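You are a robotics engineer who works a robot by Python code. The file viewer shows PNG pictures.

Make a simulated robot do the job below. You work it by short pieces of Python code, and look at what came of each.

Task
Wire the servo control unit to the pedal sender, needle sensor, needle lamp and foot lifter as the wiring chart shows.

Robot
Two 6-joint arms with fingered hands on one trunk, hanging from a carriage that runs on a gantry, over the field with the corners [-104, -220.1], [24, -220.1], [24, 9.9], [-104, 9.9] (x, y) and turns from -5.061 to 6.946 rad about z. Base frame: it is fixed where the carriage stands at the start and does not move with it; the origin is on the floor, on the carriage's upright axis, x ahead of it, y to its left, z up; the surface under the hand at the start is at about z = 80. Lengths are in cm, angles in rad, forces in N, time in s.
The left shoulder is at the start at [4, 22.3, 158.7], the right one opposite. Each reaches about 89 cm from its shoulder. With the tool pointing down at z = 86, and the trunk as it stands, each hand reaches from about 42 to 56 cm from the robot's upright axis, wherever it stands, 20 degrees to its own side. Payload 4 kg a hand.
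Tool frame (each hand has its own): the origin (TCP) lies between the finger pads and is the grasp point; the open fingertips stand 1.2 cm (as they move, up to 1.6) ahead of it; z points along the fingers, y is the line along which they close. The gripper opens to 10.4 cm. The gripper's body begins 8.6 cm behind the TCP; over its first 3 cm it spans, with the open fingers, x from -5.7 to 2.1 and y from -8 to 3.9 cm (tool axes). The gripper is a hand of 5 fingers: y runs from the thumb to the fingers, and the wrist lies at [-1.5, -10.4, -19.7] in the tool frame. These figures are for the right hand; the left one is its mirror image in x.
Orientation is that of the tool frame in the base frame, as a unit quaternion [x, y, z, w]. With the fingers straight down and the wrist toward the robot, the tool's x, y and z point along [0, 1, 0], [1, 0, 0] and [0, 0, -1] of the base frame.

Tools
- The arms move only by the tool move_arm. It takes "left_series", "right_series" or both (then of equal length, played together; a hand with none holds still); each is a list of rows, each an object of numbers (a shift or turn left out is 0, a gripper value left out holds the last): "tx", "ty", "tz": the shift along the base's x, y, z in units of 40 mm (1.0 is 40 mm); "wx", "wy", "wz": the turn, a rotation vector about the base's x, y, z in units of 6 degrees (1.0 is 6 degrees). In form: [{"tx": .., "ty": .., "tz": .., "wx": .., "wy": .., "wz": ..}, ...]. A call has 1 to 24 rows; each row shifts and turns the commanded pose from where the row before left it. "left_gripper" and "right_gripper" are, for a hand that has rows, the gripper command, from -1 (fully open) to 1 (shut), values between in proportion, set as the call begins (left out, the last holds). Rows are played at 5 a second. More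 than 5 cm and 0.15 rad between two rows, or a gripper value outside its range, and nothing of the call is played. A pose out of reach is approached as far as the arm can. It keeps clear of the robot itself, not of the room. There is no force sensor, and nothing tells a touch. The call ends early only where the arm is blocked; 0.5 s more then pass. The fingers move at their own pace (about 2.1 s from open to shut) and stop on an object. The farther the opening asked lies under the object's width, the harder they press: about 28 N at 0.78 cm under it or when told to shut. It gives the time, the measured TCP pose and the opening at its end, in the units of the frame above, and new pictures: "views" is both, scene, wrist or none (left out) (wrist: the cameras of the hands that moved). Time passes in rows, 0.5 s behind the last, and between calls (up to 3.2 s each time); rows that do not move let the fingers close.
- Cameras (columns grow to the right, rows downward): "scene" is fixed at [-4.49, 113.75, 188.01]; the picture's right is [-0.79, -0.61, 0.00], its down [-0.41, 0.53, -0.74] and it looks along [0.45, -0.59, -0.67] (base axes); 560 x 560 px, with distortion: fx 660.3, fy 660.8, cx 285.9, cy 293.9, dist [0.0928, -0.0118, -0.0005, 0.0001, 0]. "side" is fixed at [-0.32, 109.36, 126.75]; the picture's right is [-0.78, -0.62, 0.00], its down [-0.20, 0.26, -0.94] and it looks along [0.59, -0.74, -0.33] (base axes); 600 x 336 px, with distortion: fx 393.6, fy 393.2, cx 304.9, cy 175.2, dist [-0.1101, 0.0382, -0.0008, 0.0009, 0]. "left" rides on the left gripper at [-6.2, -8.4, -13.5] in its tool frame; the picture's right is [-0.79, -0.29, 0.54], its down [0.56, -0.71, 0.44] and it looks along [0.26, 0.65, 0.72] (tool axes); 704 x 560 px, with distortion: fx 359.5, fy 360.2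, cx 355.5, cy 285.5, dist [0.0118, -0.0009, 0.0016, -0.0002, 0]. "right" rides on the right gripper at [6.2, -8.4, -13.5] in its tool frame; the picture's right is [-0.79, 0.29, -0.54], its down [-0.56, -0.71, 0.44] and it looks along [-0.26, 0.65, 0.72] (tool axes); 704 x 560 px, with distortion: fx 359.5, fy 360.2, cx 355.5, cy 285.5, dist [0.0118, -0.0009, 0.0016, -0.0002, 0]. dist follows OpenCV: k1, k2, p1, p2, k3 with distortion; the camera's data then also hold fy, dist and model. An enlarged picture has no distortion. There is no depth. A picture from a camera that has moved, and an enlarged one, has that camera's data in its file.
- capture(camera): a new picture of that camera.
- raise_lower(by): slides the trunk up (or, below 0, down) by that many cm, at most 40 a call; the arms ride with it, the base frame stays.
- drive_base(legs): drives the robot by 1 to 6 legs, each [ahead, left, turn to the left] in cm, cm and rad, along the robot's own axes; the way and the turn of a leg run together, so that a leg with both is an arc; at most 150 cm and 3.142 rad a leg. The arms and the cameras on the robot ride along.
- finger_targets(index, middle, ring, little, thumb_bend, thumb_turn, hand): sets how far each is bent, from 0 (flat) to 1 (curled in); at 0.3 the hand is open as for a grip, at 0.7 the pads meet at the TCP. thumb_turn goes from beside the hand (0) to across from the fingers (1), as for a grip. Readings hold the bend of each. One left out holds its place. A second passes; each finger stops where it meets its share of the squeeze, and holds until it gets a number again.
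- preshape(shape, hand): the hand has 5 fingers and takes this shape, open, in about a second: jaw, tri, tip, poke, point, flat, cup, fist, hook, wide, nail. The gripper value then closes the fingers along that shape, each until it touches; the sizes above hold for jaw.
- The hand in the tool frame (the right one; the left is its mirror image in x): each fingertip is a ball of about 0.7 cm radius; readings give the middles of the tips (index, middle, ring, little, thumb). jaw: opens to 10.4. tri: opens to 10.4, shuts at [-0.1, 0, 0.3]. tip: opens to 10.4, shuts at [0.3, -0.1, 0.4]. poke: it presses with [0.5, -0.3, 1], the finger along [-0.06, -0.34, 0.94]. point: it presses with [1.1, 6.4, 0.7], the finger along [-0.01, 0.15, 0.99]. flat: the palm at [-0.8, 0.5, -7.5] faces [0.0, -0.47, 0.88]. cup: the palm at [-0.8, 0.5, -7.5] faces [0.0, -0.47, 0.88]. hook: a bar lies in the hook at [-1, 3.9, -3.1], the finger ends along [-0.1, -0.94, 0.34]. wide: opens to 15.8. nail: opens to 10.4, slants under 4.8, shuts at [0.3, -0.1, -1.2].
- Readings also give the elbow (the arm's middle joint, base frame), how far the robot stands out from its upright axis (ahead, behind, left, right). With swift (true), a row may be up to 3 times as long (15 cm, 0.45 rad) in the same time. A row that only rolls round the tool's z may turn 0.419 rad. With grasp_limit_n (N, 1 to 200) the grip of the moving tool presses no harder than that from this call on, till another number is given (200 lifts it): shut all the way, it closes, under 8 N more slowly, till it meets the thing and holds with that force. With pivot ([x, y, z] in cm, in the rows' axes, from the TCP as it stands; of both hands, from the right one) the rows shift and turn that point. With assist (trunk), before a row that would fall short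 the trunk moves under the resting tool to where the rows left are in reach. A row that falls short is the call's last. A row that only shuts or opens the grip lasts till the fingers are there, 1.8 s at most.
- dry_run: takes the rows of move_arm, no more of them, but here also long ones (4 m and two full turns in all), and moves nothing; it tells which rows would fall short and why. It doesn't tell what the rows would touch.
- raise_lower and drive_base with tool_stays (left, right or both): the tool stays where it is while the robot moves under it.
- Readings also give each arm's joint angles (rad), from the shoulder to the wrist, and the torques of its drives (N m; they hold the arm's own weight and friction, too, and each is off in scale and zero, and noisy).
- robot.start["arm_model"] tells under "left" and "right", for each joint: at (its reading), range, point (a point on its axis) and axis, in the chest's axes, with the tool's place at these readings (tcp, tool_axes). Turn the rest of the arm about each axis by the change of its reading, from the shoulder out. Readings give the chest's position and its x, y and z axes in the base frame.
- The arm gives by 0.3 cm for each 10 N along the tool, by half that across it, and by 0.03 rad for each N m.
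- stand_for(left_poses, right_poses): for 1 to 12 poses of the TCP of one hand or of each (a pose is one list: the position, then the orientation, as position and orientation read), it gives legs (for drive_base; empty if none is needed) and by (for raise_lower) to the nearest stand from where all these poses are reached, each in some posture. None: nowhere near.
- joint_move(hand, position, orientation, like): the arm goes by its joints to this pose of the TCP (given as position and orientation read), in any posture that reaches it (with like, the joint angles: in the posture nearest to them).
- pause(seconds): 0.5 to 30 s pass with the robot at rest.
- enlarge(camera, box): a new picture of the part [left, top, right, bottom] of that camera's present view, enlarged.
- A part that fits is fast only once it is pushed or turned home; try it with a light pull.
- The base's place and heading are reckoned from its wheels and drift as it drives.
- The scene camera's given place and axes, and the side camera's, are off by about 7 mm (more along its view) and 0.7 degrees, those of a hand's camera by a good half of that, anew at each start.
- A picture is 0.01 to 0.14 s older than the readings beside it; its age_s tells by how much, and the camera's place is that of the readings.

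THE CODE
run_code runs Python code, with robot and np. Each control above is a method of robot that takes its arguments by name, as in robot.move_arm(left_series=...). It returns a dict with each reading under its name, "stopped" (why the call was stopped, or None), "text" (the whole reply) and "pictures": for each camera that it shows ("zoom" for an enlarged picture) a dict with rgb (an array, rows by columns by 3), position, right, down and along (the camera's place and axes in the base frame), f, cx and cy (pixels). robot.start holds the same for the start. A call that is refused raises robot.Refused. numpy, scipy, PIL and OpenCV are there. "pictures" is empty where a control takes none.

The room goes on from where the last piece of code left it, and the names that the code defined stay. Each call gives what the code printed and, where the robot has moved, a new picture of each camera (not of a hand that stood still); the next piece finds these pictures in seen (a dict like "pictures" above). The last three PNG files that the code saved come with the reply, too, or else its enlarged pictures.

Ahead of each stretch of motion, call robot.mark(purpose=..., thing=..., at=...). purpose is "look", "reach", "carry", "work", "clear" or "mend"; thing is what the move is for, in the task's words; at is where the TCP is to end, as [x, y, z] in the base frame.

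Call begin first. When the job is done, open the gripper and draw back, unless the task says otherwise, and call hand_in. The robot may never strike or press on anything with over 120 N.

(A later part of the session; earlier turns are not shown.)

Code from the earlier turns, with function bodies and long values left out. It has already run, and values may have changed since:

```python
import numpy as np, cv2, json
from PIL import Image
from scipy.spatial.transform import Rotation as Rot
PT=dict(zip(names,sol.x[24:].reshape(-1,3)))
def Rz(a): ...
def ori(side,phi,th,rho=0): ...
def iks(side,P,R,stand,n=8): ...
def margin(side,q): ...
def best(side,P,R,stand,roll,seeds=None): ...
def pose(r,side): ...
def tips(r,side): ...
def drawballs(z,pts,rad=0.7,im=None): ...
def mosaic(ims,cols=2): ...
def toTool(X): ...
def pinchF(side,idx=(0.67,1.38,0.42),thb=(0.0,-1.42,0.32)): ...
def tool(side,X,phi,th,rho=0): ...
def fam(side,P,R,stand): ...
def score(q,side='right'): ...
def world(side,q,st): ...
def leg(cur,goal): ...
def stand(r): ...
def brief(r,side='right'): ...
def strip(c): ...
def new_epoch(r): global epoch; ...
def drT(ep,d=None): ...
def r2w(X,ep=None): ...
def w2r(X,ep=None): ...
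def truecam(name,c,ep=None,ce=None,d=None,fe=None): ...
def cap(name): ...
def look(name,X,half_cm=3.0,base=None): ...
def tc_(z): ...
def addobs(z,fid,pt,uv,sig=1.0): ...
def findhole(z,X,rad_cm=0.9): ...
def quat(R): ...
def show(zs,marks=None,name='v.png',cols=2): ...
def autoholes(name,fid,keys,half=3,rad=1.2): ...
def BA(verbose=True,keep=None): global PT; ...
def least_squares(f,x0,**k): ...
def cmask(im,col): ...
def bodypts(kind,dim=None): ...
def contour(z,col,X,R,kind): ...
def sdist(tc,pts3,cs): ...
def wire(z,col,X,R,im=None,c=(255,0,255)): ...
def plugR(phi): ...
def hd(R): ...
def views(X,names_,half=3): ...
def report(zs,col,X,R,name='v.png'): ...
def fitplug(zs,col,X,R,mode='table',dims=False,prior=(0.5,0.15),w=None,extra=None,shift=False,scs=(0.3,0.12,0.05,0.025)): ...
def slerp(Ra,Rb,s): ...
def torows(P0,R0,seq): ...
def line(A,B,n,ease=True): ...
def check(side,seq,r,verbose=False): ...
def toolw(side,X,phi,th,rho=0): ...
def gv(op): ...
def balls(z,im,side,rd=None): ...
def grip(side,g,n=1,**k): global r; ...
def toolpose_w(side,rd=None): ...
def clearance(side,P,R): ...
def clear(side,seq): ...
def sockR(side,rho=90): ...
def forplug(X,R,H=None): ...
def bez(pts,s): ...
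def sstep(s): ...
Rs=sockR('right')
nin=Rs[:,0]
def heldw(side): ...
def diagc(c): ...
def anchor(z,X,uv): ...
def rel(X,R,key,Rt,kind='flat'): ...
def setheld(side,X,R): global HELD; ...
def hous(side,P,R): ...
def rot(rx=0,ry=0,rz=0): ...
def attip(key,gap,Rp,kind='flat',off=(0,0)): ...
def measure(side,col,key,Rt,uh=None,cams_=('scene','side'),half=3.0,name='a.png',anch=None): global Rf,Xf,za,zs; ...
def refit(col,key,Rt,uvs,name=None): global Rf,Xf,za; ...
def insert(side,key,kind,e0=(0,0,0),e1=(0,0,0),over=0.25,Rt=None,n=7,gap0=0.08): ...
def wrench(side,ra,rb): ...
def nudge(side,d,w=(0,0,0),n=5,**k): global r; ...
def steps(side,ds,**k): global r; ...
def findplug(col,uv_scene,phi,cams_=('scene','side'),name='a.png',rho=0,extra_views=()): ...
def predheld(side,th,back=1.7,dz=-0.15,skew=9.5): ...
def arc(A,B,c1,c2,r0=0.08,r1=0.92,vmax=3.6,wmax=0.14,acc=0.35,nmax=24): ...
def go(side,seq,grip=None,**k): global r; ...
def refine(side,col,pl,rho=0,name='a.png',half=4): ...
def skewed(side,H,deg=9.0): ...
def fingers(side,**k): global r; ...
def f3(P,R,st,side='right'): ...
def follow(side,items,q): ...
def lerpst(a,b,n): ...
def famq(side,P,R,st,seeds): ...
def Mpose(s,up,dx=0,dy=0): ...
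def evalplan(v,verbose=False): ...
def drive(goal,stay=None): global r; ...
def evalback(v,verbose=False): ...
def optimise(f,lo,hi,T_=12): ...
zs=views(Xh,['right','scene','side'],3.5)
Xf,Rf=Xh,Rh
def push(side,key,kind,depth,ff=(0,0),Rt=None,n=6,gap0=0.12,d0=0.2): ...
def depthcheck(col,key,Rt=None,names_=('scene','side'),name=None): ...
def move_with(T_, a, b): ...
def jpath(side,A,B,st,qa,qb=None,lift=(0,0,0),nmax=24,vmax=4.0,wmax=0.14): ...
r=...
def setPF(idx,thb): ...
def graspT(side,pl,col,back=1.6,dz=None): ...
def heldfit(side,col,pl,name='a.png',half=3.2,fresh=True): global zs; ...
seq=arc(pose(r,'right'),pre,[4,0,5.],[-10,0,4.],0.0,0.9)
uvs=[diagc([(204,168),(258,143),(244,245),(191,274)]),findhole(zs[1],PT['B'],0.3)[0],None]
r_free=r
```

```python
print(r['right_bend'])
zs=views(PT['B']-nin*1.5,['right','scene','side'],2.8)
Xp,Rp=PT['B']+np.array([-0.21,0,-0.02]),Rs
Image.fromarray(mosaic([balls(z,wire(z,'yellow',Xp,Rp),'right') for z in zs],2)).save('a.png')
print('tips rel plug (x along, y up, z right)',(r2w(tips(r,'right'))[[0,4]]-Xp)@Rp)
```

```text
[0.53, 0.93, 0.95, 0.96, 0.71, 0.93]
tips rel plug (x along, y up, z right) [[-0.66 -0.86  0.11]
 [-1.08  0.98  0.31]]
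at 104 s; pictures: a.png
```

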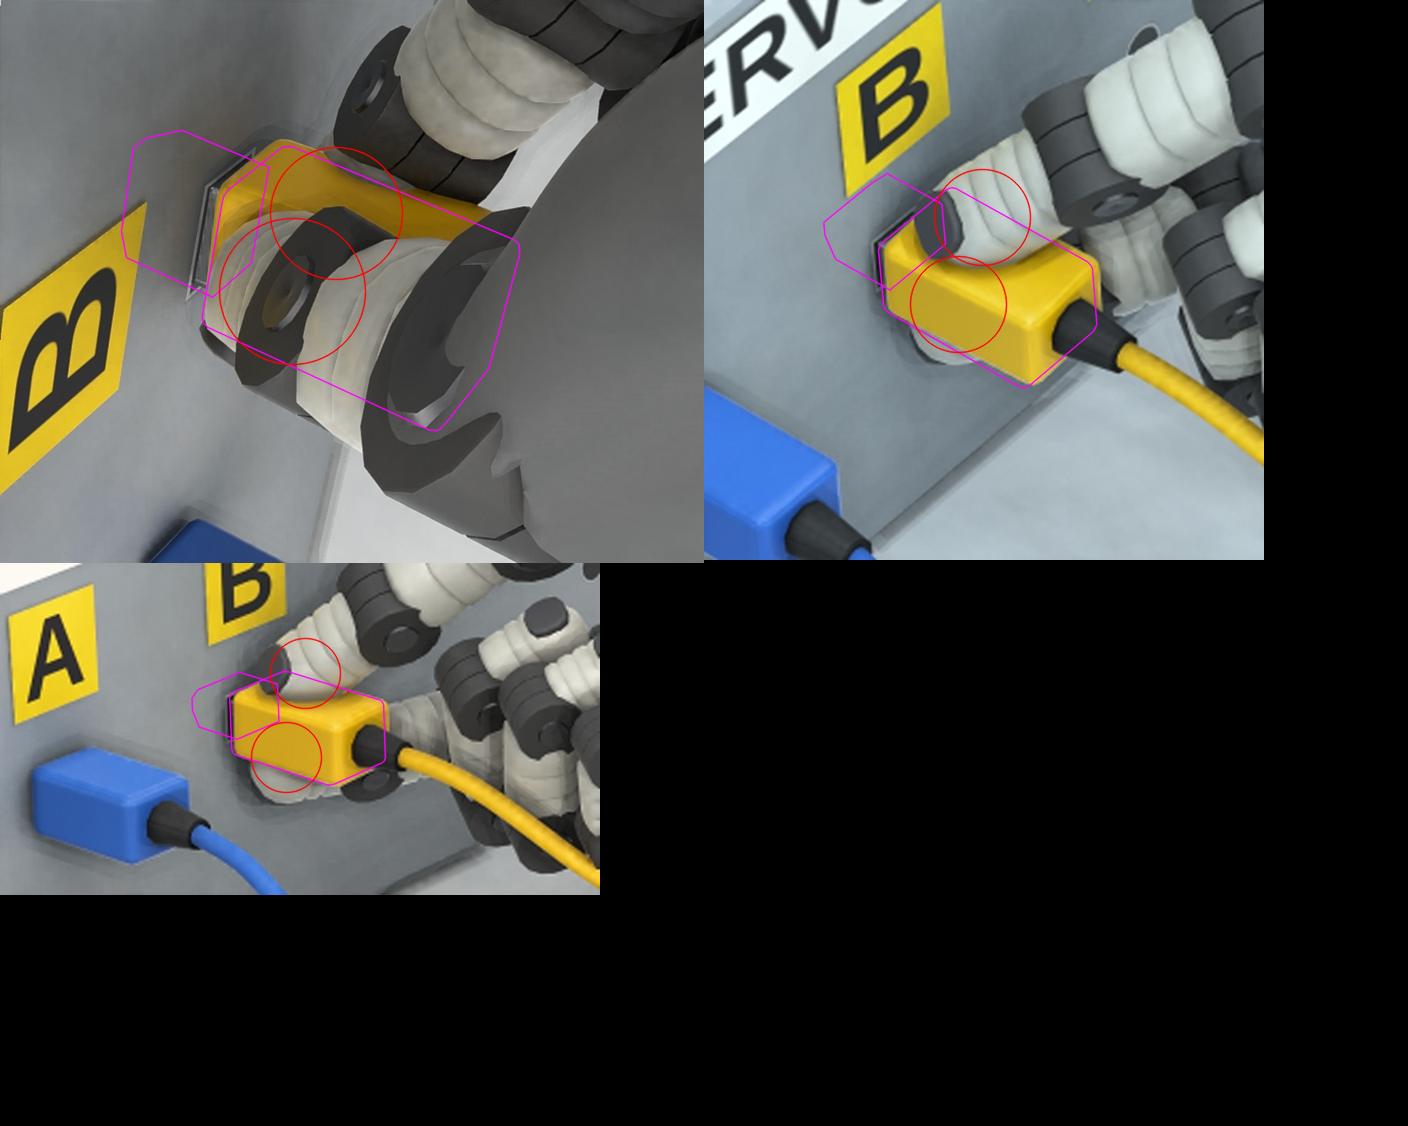

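```python
robot.mark(purpose='mend',thing='fingers slid on the yellow plug in socket B: grip further back',at=[69.4,38.2,86.5])
nudge('right',[-0.3,0,0],n=1)
fingers('right',index=0.51,thumb_bend=0.69,thumb_turn=0.93)
print('tips rel plug',(r2w(tips(r,'right'))[[0,4]]-Xp)@Rp)
nudge('right',[-1.0,-0.1,-0.15],n=3)
print('tips rel plug',(r2w(tips(r,'right'))[[0,4]]-Xp)@Rp)
zs=views(PT['B']-nin*1.8,['right','scene','side'],2.8)
Image.fromarray(mosaic([balls(z,wire(z,'yellow',Xp,Rp),'right') for z in zs],2)).save('a.png')
```

```text
t 104.7 stop None pos [70.33, 38.31, 86.88] quat [0.774, -0.079, 0.296, -0.554] open 0.54 q [0.668, 0.846, 0.0, 0.925, -2.478, 0.976, -0.59] base [-17.97, 8.82, 1.096] chest [-18.26, 9.0, 112.65]
  tips [0.8, 2.69, 0.83] [1.42, 1.04, -0.15]
t 106.0 None open 1.06 bend [0.49, 0.93, 0.95, 0.96, 0.71, 0.88] tips [0.9, 3.47, 0.24] [1.88, 1.16, -0.31]
tips rel plug [[-0.69 -1.14  0.66]
 [-0.68  1.43  0.69]]
t 107.2 stop None pos [69.79, 38.27, 86.87] quat [0.773, -0.076, 0.298, -0.555] open 1.11 q [0.634, 0.853, 0.0, 0.974, -2.478, 0.981, -0.557] base [-17.97, 8.82, 1.096] chest [-18.13, 9.01, 112.61]
  tips [0.84, 3.15, 0.26] [1.17, 0.63, -0.14]
tips rel plug [[-1.53 -1.06  0.7 ]
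 [-2.02  1.42  0.23]]
at 107 s; pictures: scene, right, side, a.png
```

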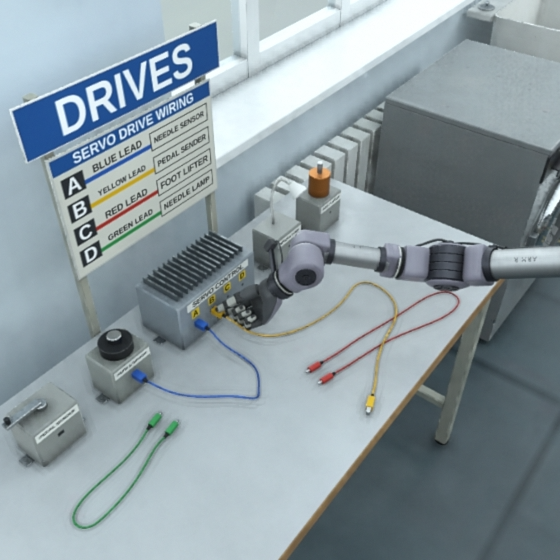

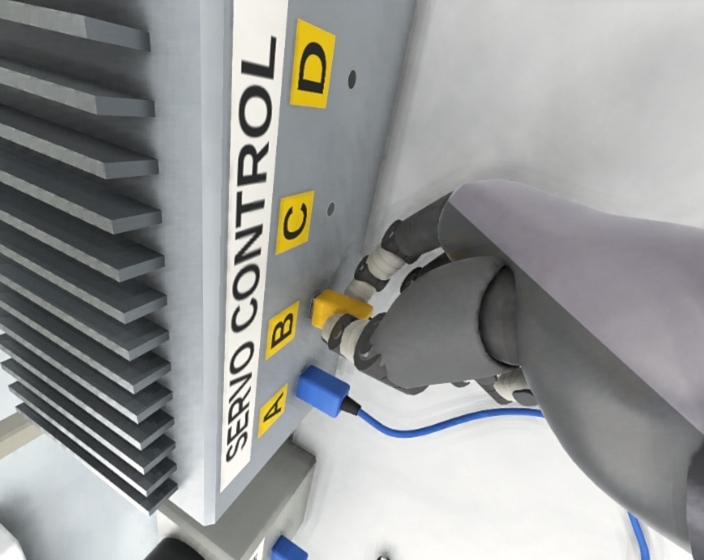

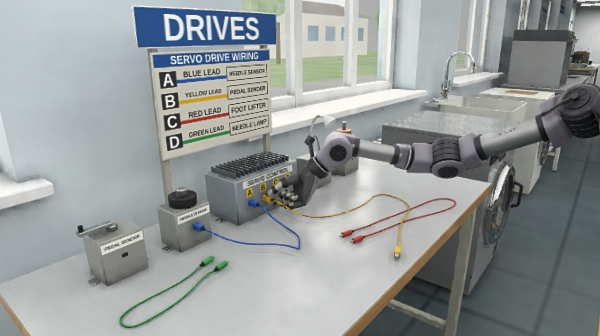

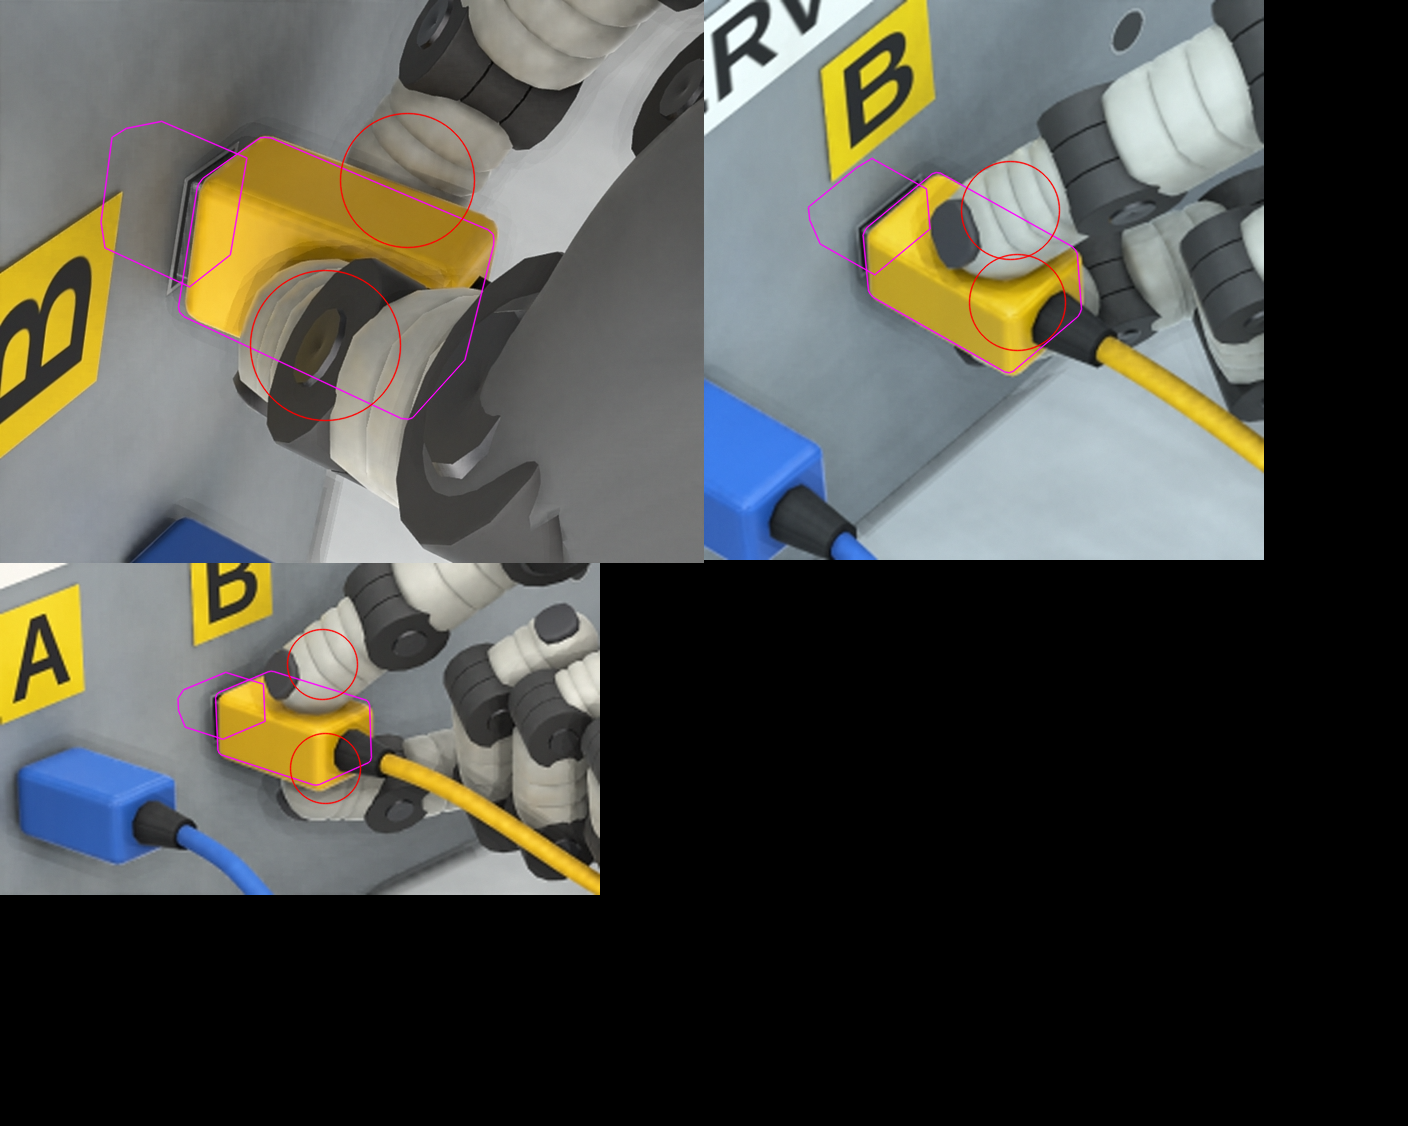

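```python
fingers('right',thumb_bend=0.62,thumb_turn=0.945)
Rsn=np.array([[0.86,0.21,0.46],[0.08,-0.955,0.285],[0.5,-0.205,-0.84]]); u_,s_,v_=np.linalg.svd(Rsn); Rsn=u_@v_
HS=(np.array([2.03,1.09,1.26])+0.45*Rsn[:,0],Rsn)
T_=forplug(Xp,Rp,HS); print(T_[0]-pose(r,'right')[0],np.degrees(Rot.from_matrix(T_[1]@pose(r,'right')[1].T).as_rotvec()),hous('right',*T_))
if r['right_fingertips'][4][1]<-1.0:
    go('right',line(pose(r,'right'),T_,4))
    fingers('right',index=0.59)
    print('tips rel plug',(r2w(tips(r,'right'))[[0,4]]-Xp)@Rp)
zs=views(PT['B']-nin*1.8,['right','scene','side'],2.8)
Image.fromarray(mosaic([balls(z,wire(z,'yellow',Xp,Rp),'right') for z in zs],2)).save('a.png')
```

```text
t 108.1 None open 3.64 bend [0.51, 0.93, 0.95, 0.96, 0.63, 0.96] tips [0.84, 3.15, 0.26] [0.75, -1.9, 0.4]
[ 0.27 -0.52 -0.24] [5.31 8.18 1.06] (np.float64(5.58), array([69.17, 25.22, 98.28]))
t 109.2 stop None pos [69.92, 37.81, 86.57] quat [0.767, -0.123, 0.232, -0.585] open 3.65 q [0.667, 0.871, 0.0, 0.86, -2.278, 1.002, -0.637] base [-17.97, 8.82, 1.096] chest [-18.15, 8.89, 112.51]
  err [0.03 0.   0.35] [-0.08 -0.08 -0.27] tips [0.84, 3.15, 0.26] [0.75, -1.9, 0.4]
t 110.5 None open 2.48 bend [0.6, 0.93, 0.95, 0.96, 0.63, 0.96] tips [0.69, 2.06, 0.45] [0.75, -1.9, 0.4]
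tips rel plug [[-1.96 -0.93  0.31]
 [-2.26  2.87 -0.76]]
at 110 s; pictures: scene, right, side, a.png
```

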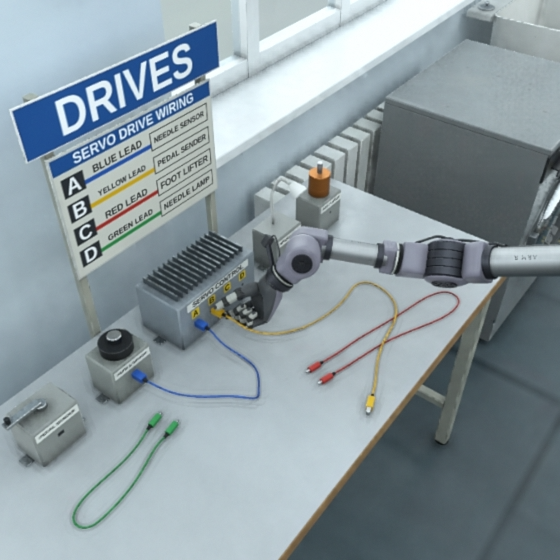

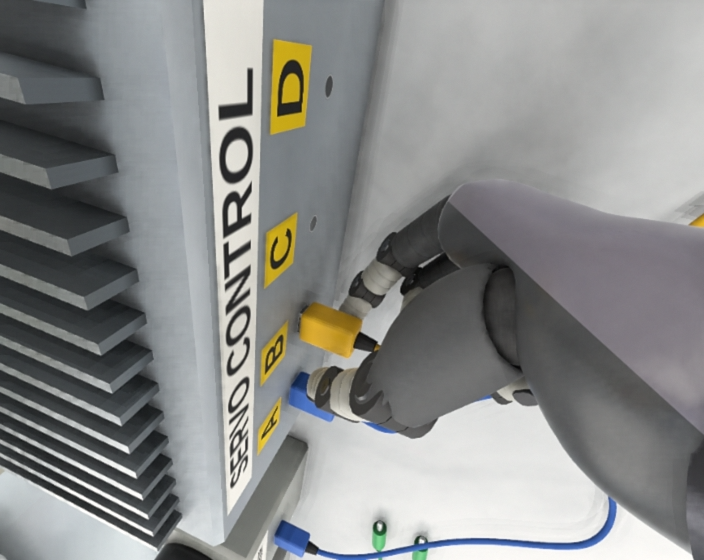

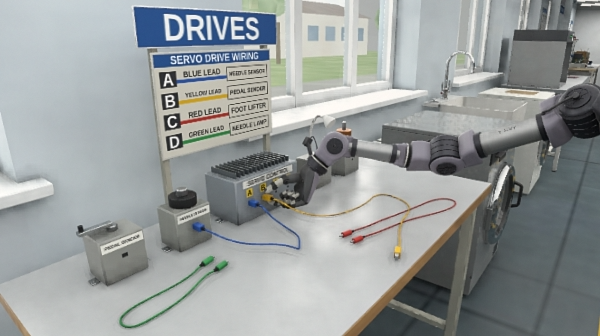

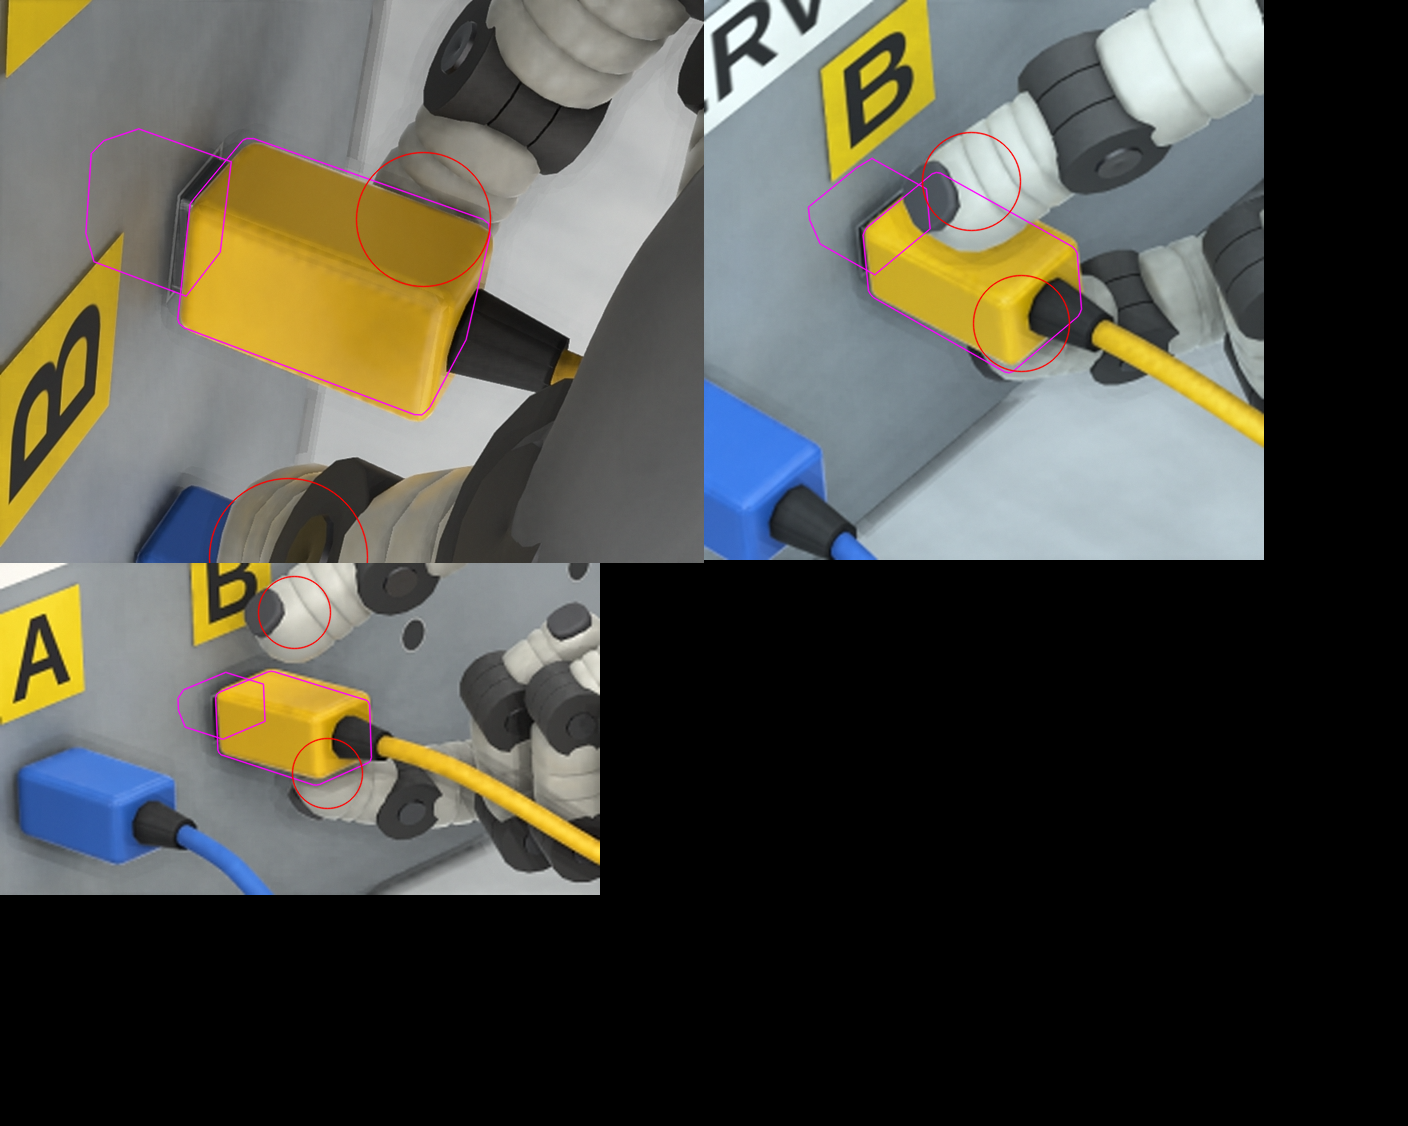

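```python
robot.mark(purpose='work',thing='push the yellow plug home in socket B',at=[70.3,37.8,86.3])
fingers('right',thumb_bend=0.745)
print('tips rel plug',(r2w(tips(r,'right'))[[0,4]]-Xp)@Rp); r_b=r
steps('right',[([0.25,0,-0.2],2),([0.55,0,0.05],3)]); wrench('right',r,r_free)
print('tips rel plug',(r2w(tips(r,'right'))[[0,4]]-Xp)@Rp)
zz=depthcheck('yellow','B',name='b.png')
```

```text
t 111.8 None open 0.95 bend [0.57, 0.93, 0.95, 0.96, 0.74, 0.98] tips [0.79, 2.4, 0.35] [0.8, 0.06, 0.14]
tips rel plug [[-1.85 -1.05  0.57]
 [-2.14  1.23  0.08]]
t 113.2 stop None pos [70.56, 37.8, 86.32] quat [0.767, -0.124, 0.232, -0.585] open 1.15 q [0.695, 0.864, 0.0, 0.813, -2.276, 0.991, -0.674] base [-17.97, 8.82, 1.096] chest [-18.17, 8.9, 112.51]
  tips [0.71, 2.28, 0.41] [0.65, -0.3, 0.1]
dtau [ 1.15  0.46 -1.45  0.05  0.06  0.06] force by hand [ 6.23  2.81 -1.56] resid [ 0.72 -0.07 -0.88  0.42  0.81 -0.03]
tips rel plug [[-1.25 -1.14  0.46]
 [-1.67  1.38 -0.04]]
yellow B front rel socket (fixed cameras) [-0.21 -0.03 -0.05]
at 113 s; pictures: scene, right, side, b.png
```

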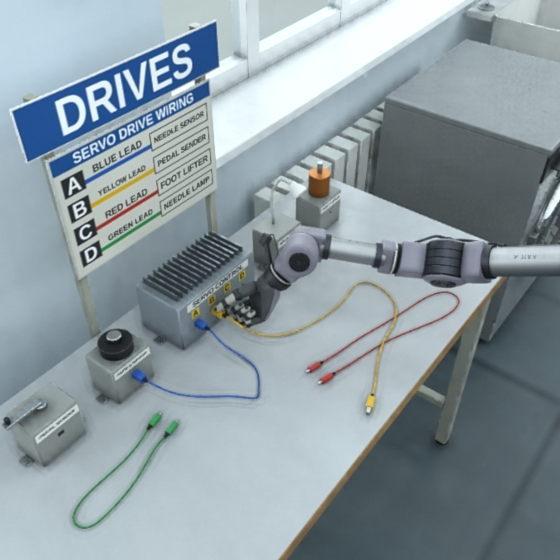

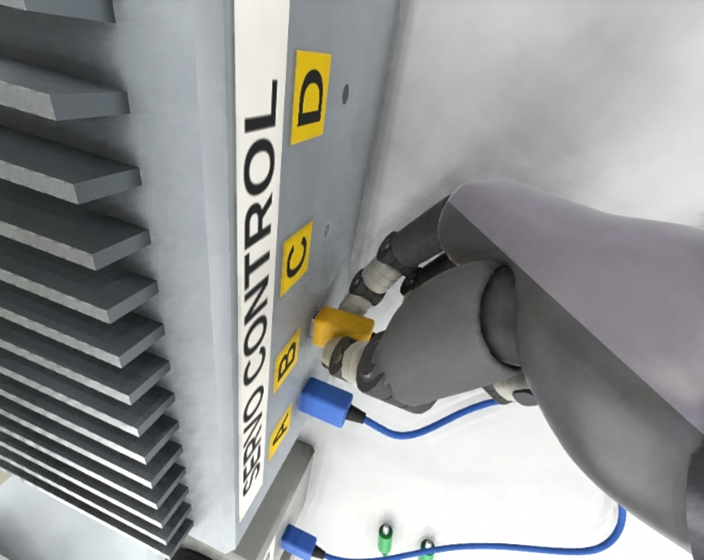

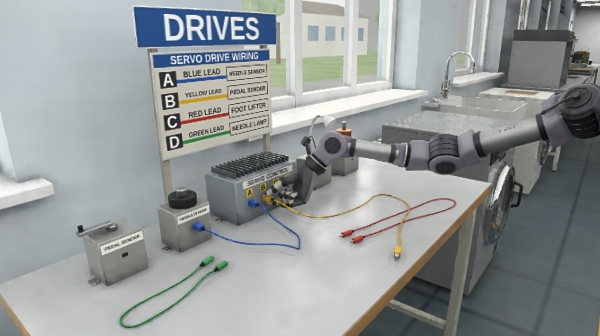

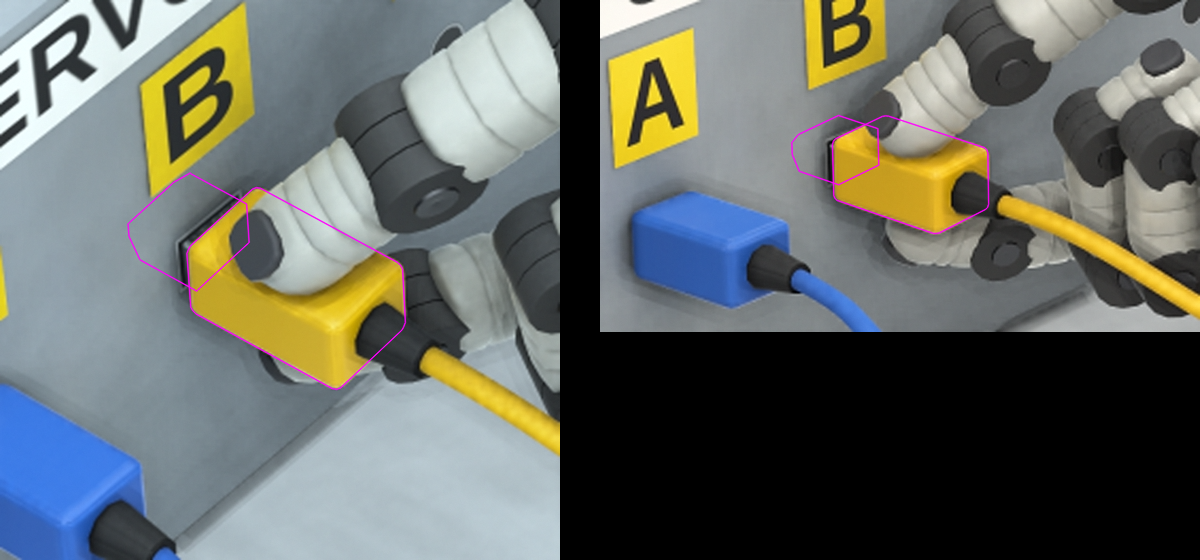

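```python
def tiprel(side='right'): 
    t=(r2w(tips(r,side))[[0,4]]-Xp)@Rp; print('tips rel plug',t.round(2).tolist()); return t
robot.mark(purpose='mend',thing='yellow plug 2 mm short of home in socket B: push it by its shoulders',at=[68.3,38.0,86.6])
fingers('right',thumb_bend=0.66); t=tiprel()
dx=-3.55-t[0,0]; dy=t[0,2]-0.2; dz=-0.87-t[0,1]
steps('right',[([-0.4,0,-0.2],1),([dx+0.5,dy,0],3),([-0.1,0,dz+0.2],2)]); tiprel()
fingers('right',thumb_bend=0.765,thumb_turn=0.935); tiprel()
zs=views(PT['B']-nin*2.4,['right','scene','side'],2.8)
Image.fromarray(mosaic([balls(z,wire(z,'yellow',Xp,Rp),'right') for z in zs],2)).save('a.png')
```

```text
t 114.5 None open 2.34 bend [0.57, 0.93, 0.95, 0.96, 0.66, 0.97] tips [0.81, 2.41, 0.4] [0.78, -1.54, 0.41]
tips rel plug [[-0.97, -1.2, 0.58], [-1.3, 2.56, -0.56]]
t 116.0 stop None pos [68.18, 38.1, 86.5] quat [0.767, -0.125, 0.232, -0.585] open 2.11 q [0.607, 0.881, 0.0, 0.969, -2.285, 1.026, -0.552] base [-17.97, 8.82, 1.096] chest [-18.16, 8.91, 112.51]
  tips [0.68, 2.19, 0.48] [0.78, -1.54, 0.41]
tips rel plug [[-3.63, -0.9, 0.05], [-3.87, 2.7, -0.91]]
t 116.9 None open 0.57 bend [0.58, 0.93, 0.95, 0.96, 0.76, 0.97] tips [0.68, 2.19, 0.48] [0.88, 0.19, -0.13]
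tips rel plug [[-3.63, -0.87, 0.05], [-3.92, 1.21, 0.08]]
at 117 s; pictures: scene, right, side, a.png
```

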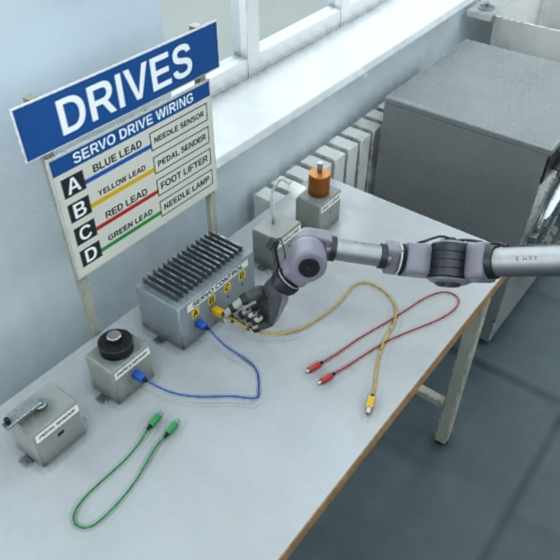

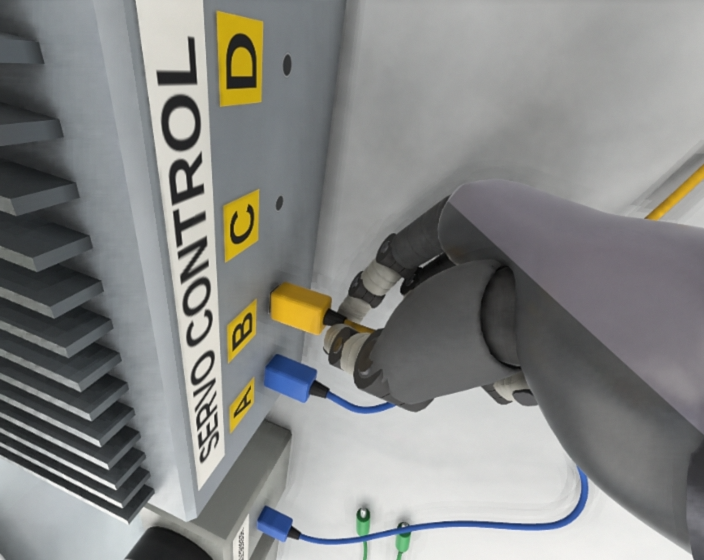

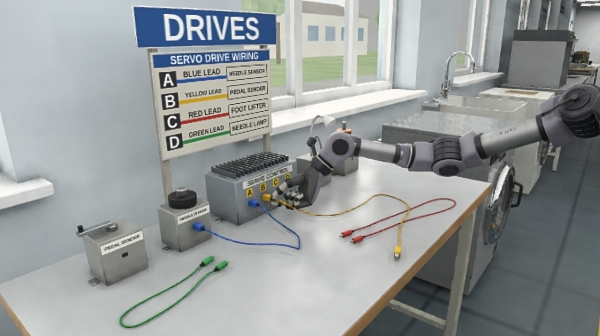

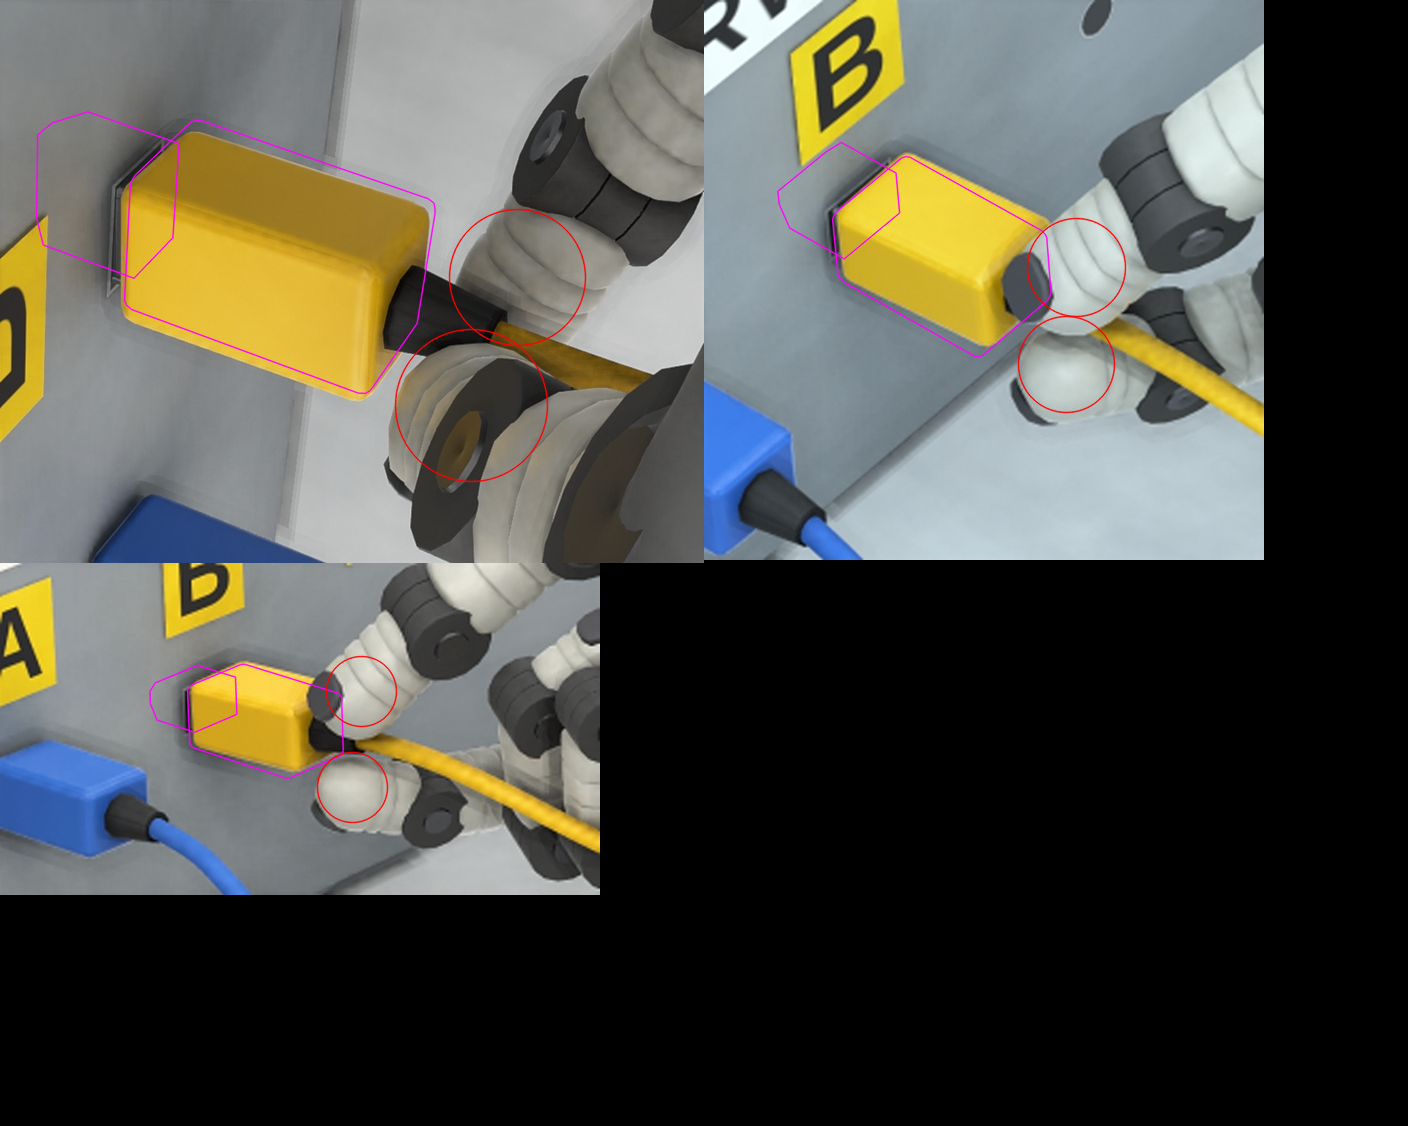

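```python
r_b=r
robot.mark(purpose='work',thing='push the yellow plug home in socket B',at=[69.2,37.9,86.5])
steps('right',[([0.4,-0.2,0],2),([1.0,0,0],5)]); wrench('right',r,r_b); tiprel()
zz=depthcheck('yellow','B',name='b.png')
```

```text
t 118.6 stop None pos [68.74, 37.84, 86.32] quat [0.769, -0.126, 0.227, -0.584] open 0.53 q [0.644, 0.876, 0.0, 0.902, -2.272, 1.021, -0.606] base [-17.98, 8.82, 1.096] chest [-18.37, 8.9, 112.66]
  tips [0.74, 2.0, 0.33] [0.91, 0.1, -0.29]
dtau [ 1.92  6.03 -0.54 -0.77 -1.37  0.01] force by hand [ 6.3  -4.55  3.77] resid [-0.09  0.02  0.07 -0.01 -0.14 -0.27]
tips rel plug [[-3.13, -0.86, 0.41], [-3.42, 1.12, 0.47]]
yellow B front rel socket (fixed cameras) [-0.19 -0.04 -0.02]
at 119 s; pictures: scene, right, side, b.png
```

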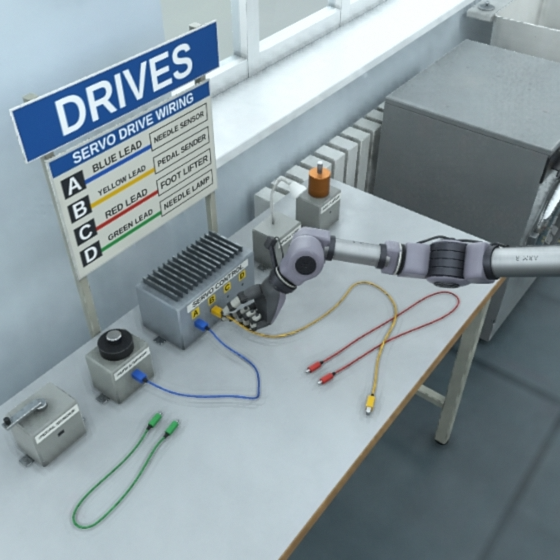

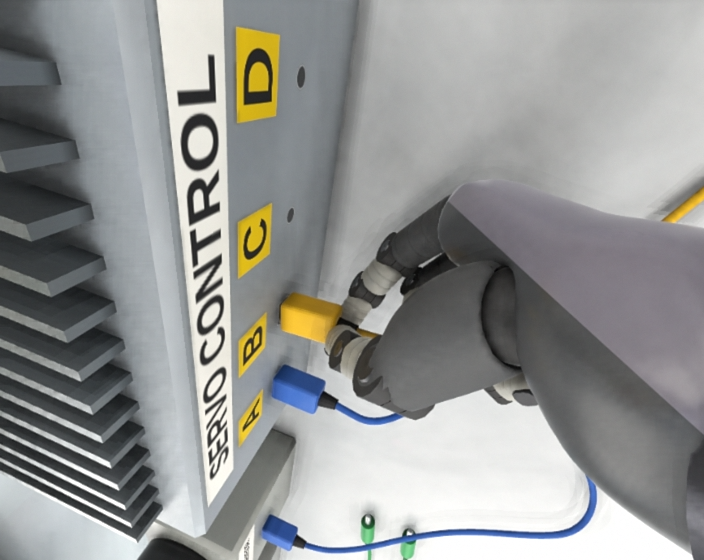

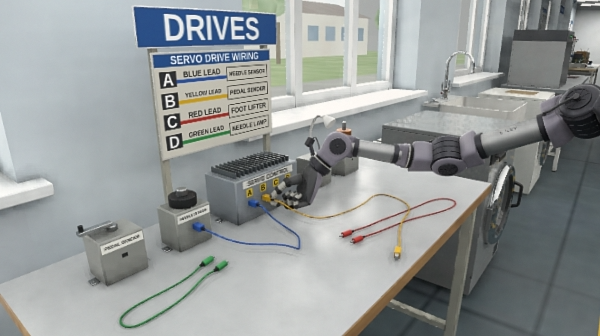

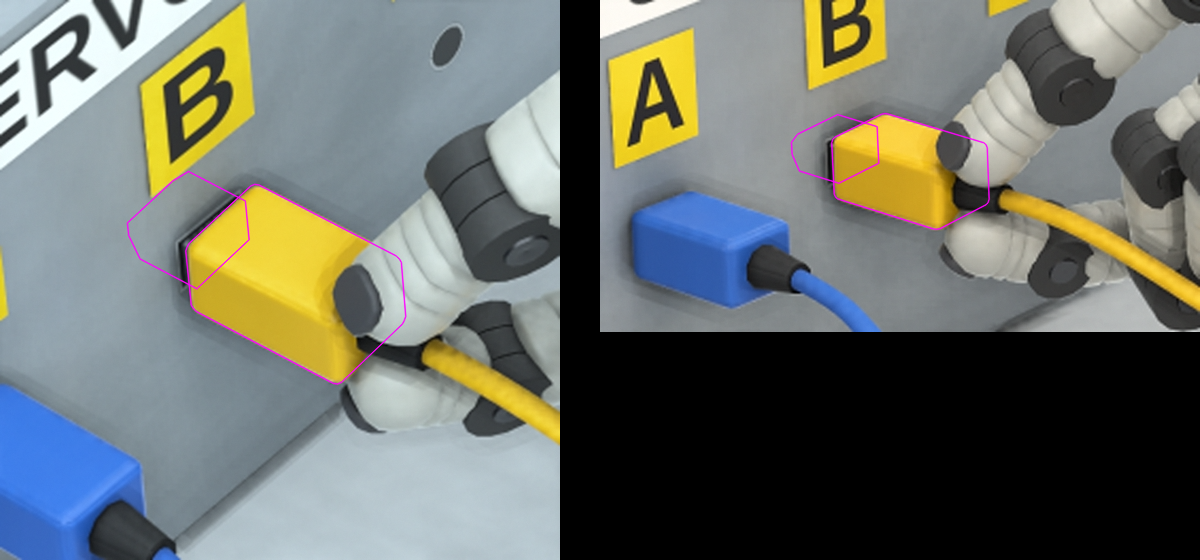

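```python
steps('right',[([0.7,0,0.1],4)]); wrench('right',r,r_b); tiprel()
zz=depthcheck('yellow','B',name='b.png')
```

```text
t 119.8 stop None pos [69.22, 38.03, 86.56] quat [0.769, -0.125, 0.227, -0.585] open 0.76 q [0.668, 0.873, 0.0, 0.873, -2.274, 1.019, -0.628] base [-17.99, 8.82, 1.096] chest [-18.51, 8.92, 112.47]
  tips [0.87, 2.39, 0.51] [0.77, 0.16, 0.15]
dtau [ 0.04  7.95 -3.44 -1.87 -2.04  0.34] force by hand [16.04 -3.87 -1.31] resid [-0.15  0.04  0.04  0.23 -0.24 -0.2 ]
tips rel plug [[-2.41, -1.0, 0.24], [-2.84, 1.19, -0.14]]
yellow B front rel socket (fixed cameras) [ 0.02  0.02 -0.  ]
at 120 s; pictures: scene, right, side, b.png
```

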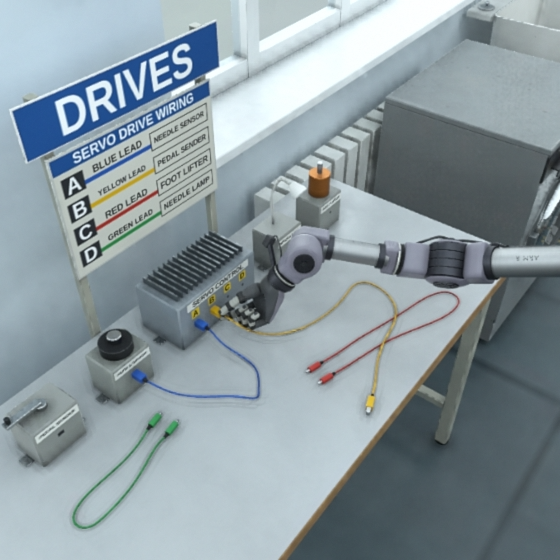

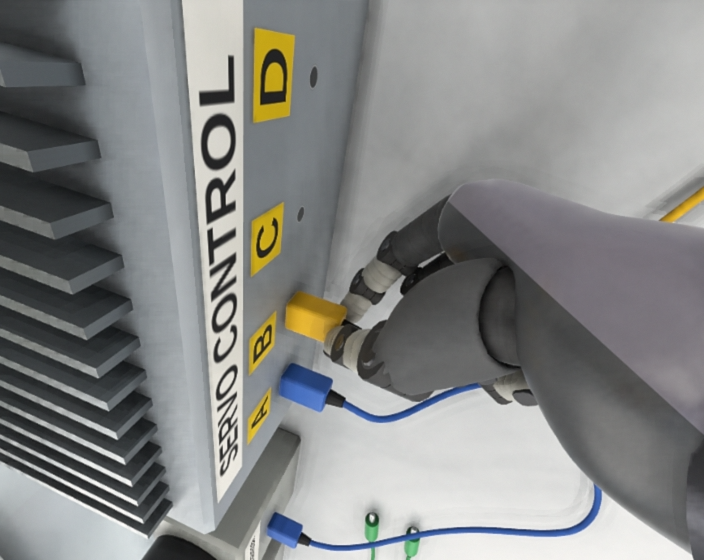

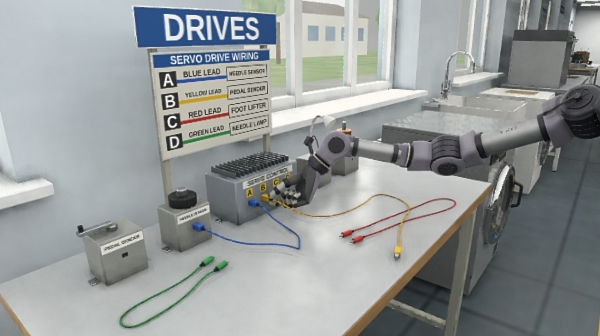

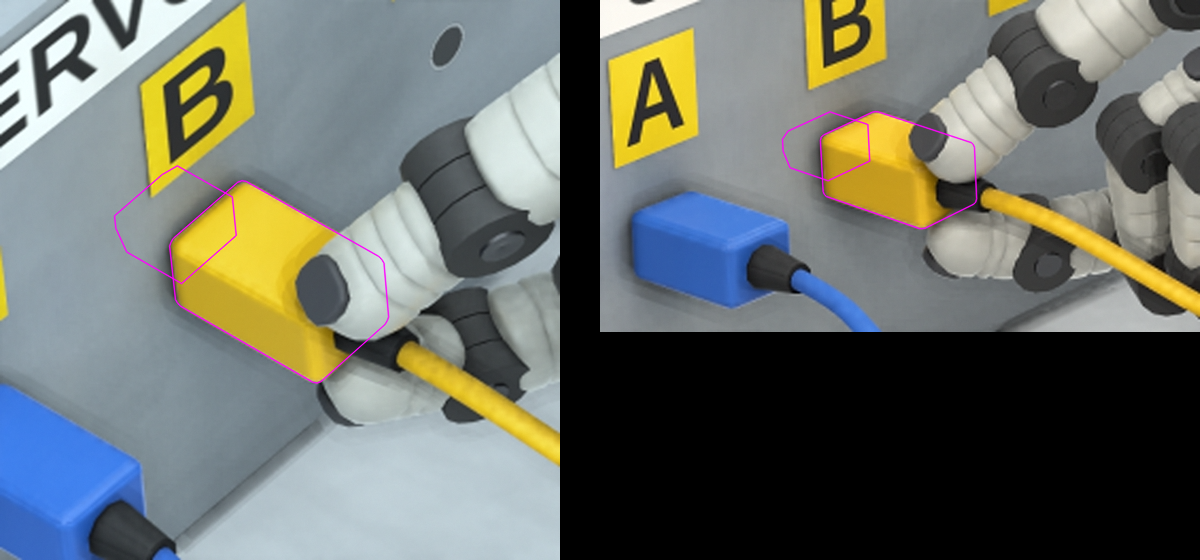

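```python
import inspect
robot.mark(purpose='work',thing='yellow plug in socket B (light pull)',at=[68.9,38.0,86.5])
r0=r
nudge('right',(-1.45,0,0),n=5)
wrench('right',r,r0)
zz=depthcheck('yellow','B',name='a.png')
print(r2w(tips(r,'right'))[[0,4]]-PT['B'])
```

```text
t 121.3 stop None pos [68.68, 38.09, 86.73] quat [0.767, -0.124, 0.232, -0.585] open 0.5 q [0.628, 0.88, 0.0, 0.934, -2.278, 1.021, -0.581] base [-17.95, 8.82, 1.096] chest [-18.22, 9.05, 112.55]
  tips [0.8, 2.62, 0.53] [0.49, 0.72, -0.13]
dtau [-0.45 -6.88  2.87  1.4   2.28 -0.3 ] force by hand [-14.96   2.34   0.69] resid [ 0.35 -0.09 -0.12 -0.46  0.58  0.17]
yellow B front rel socket (fixed cameras) [-0.03  0.02 -0.05]
[[-3.17 -0.22 -1.08]
 [-3.93 -0.09  0.81]]
at 121 s; pictures: scene, right, left, side, a.png
```

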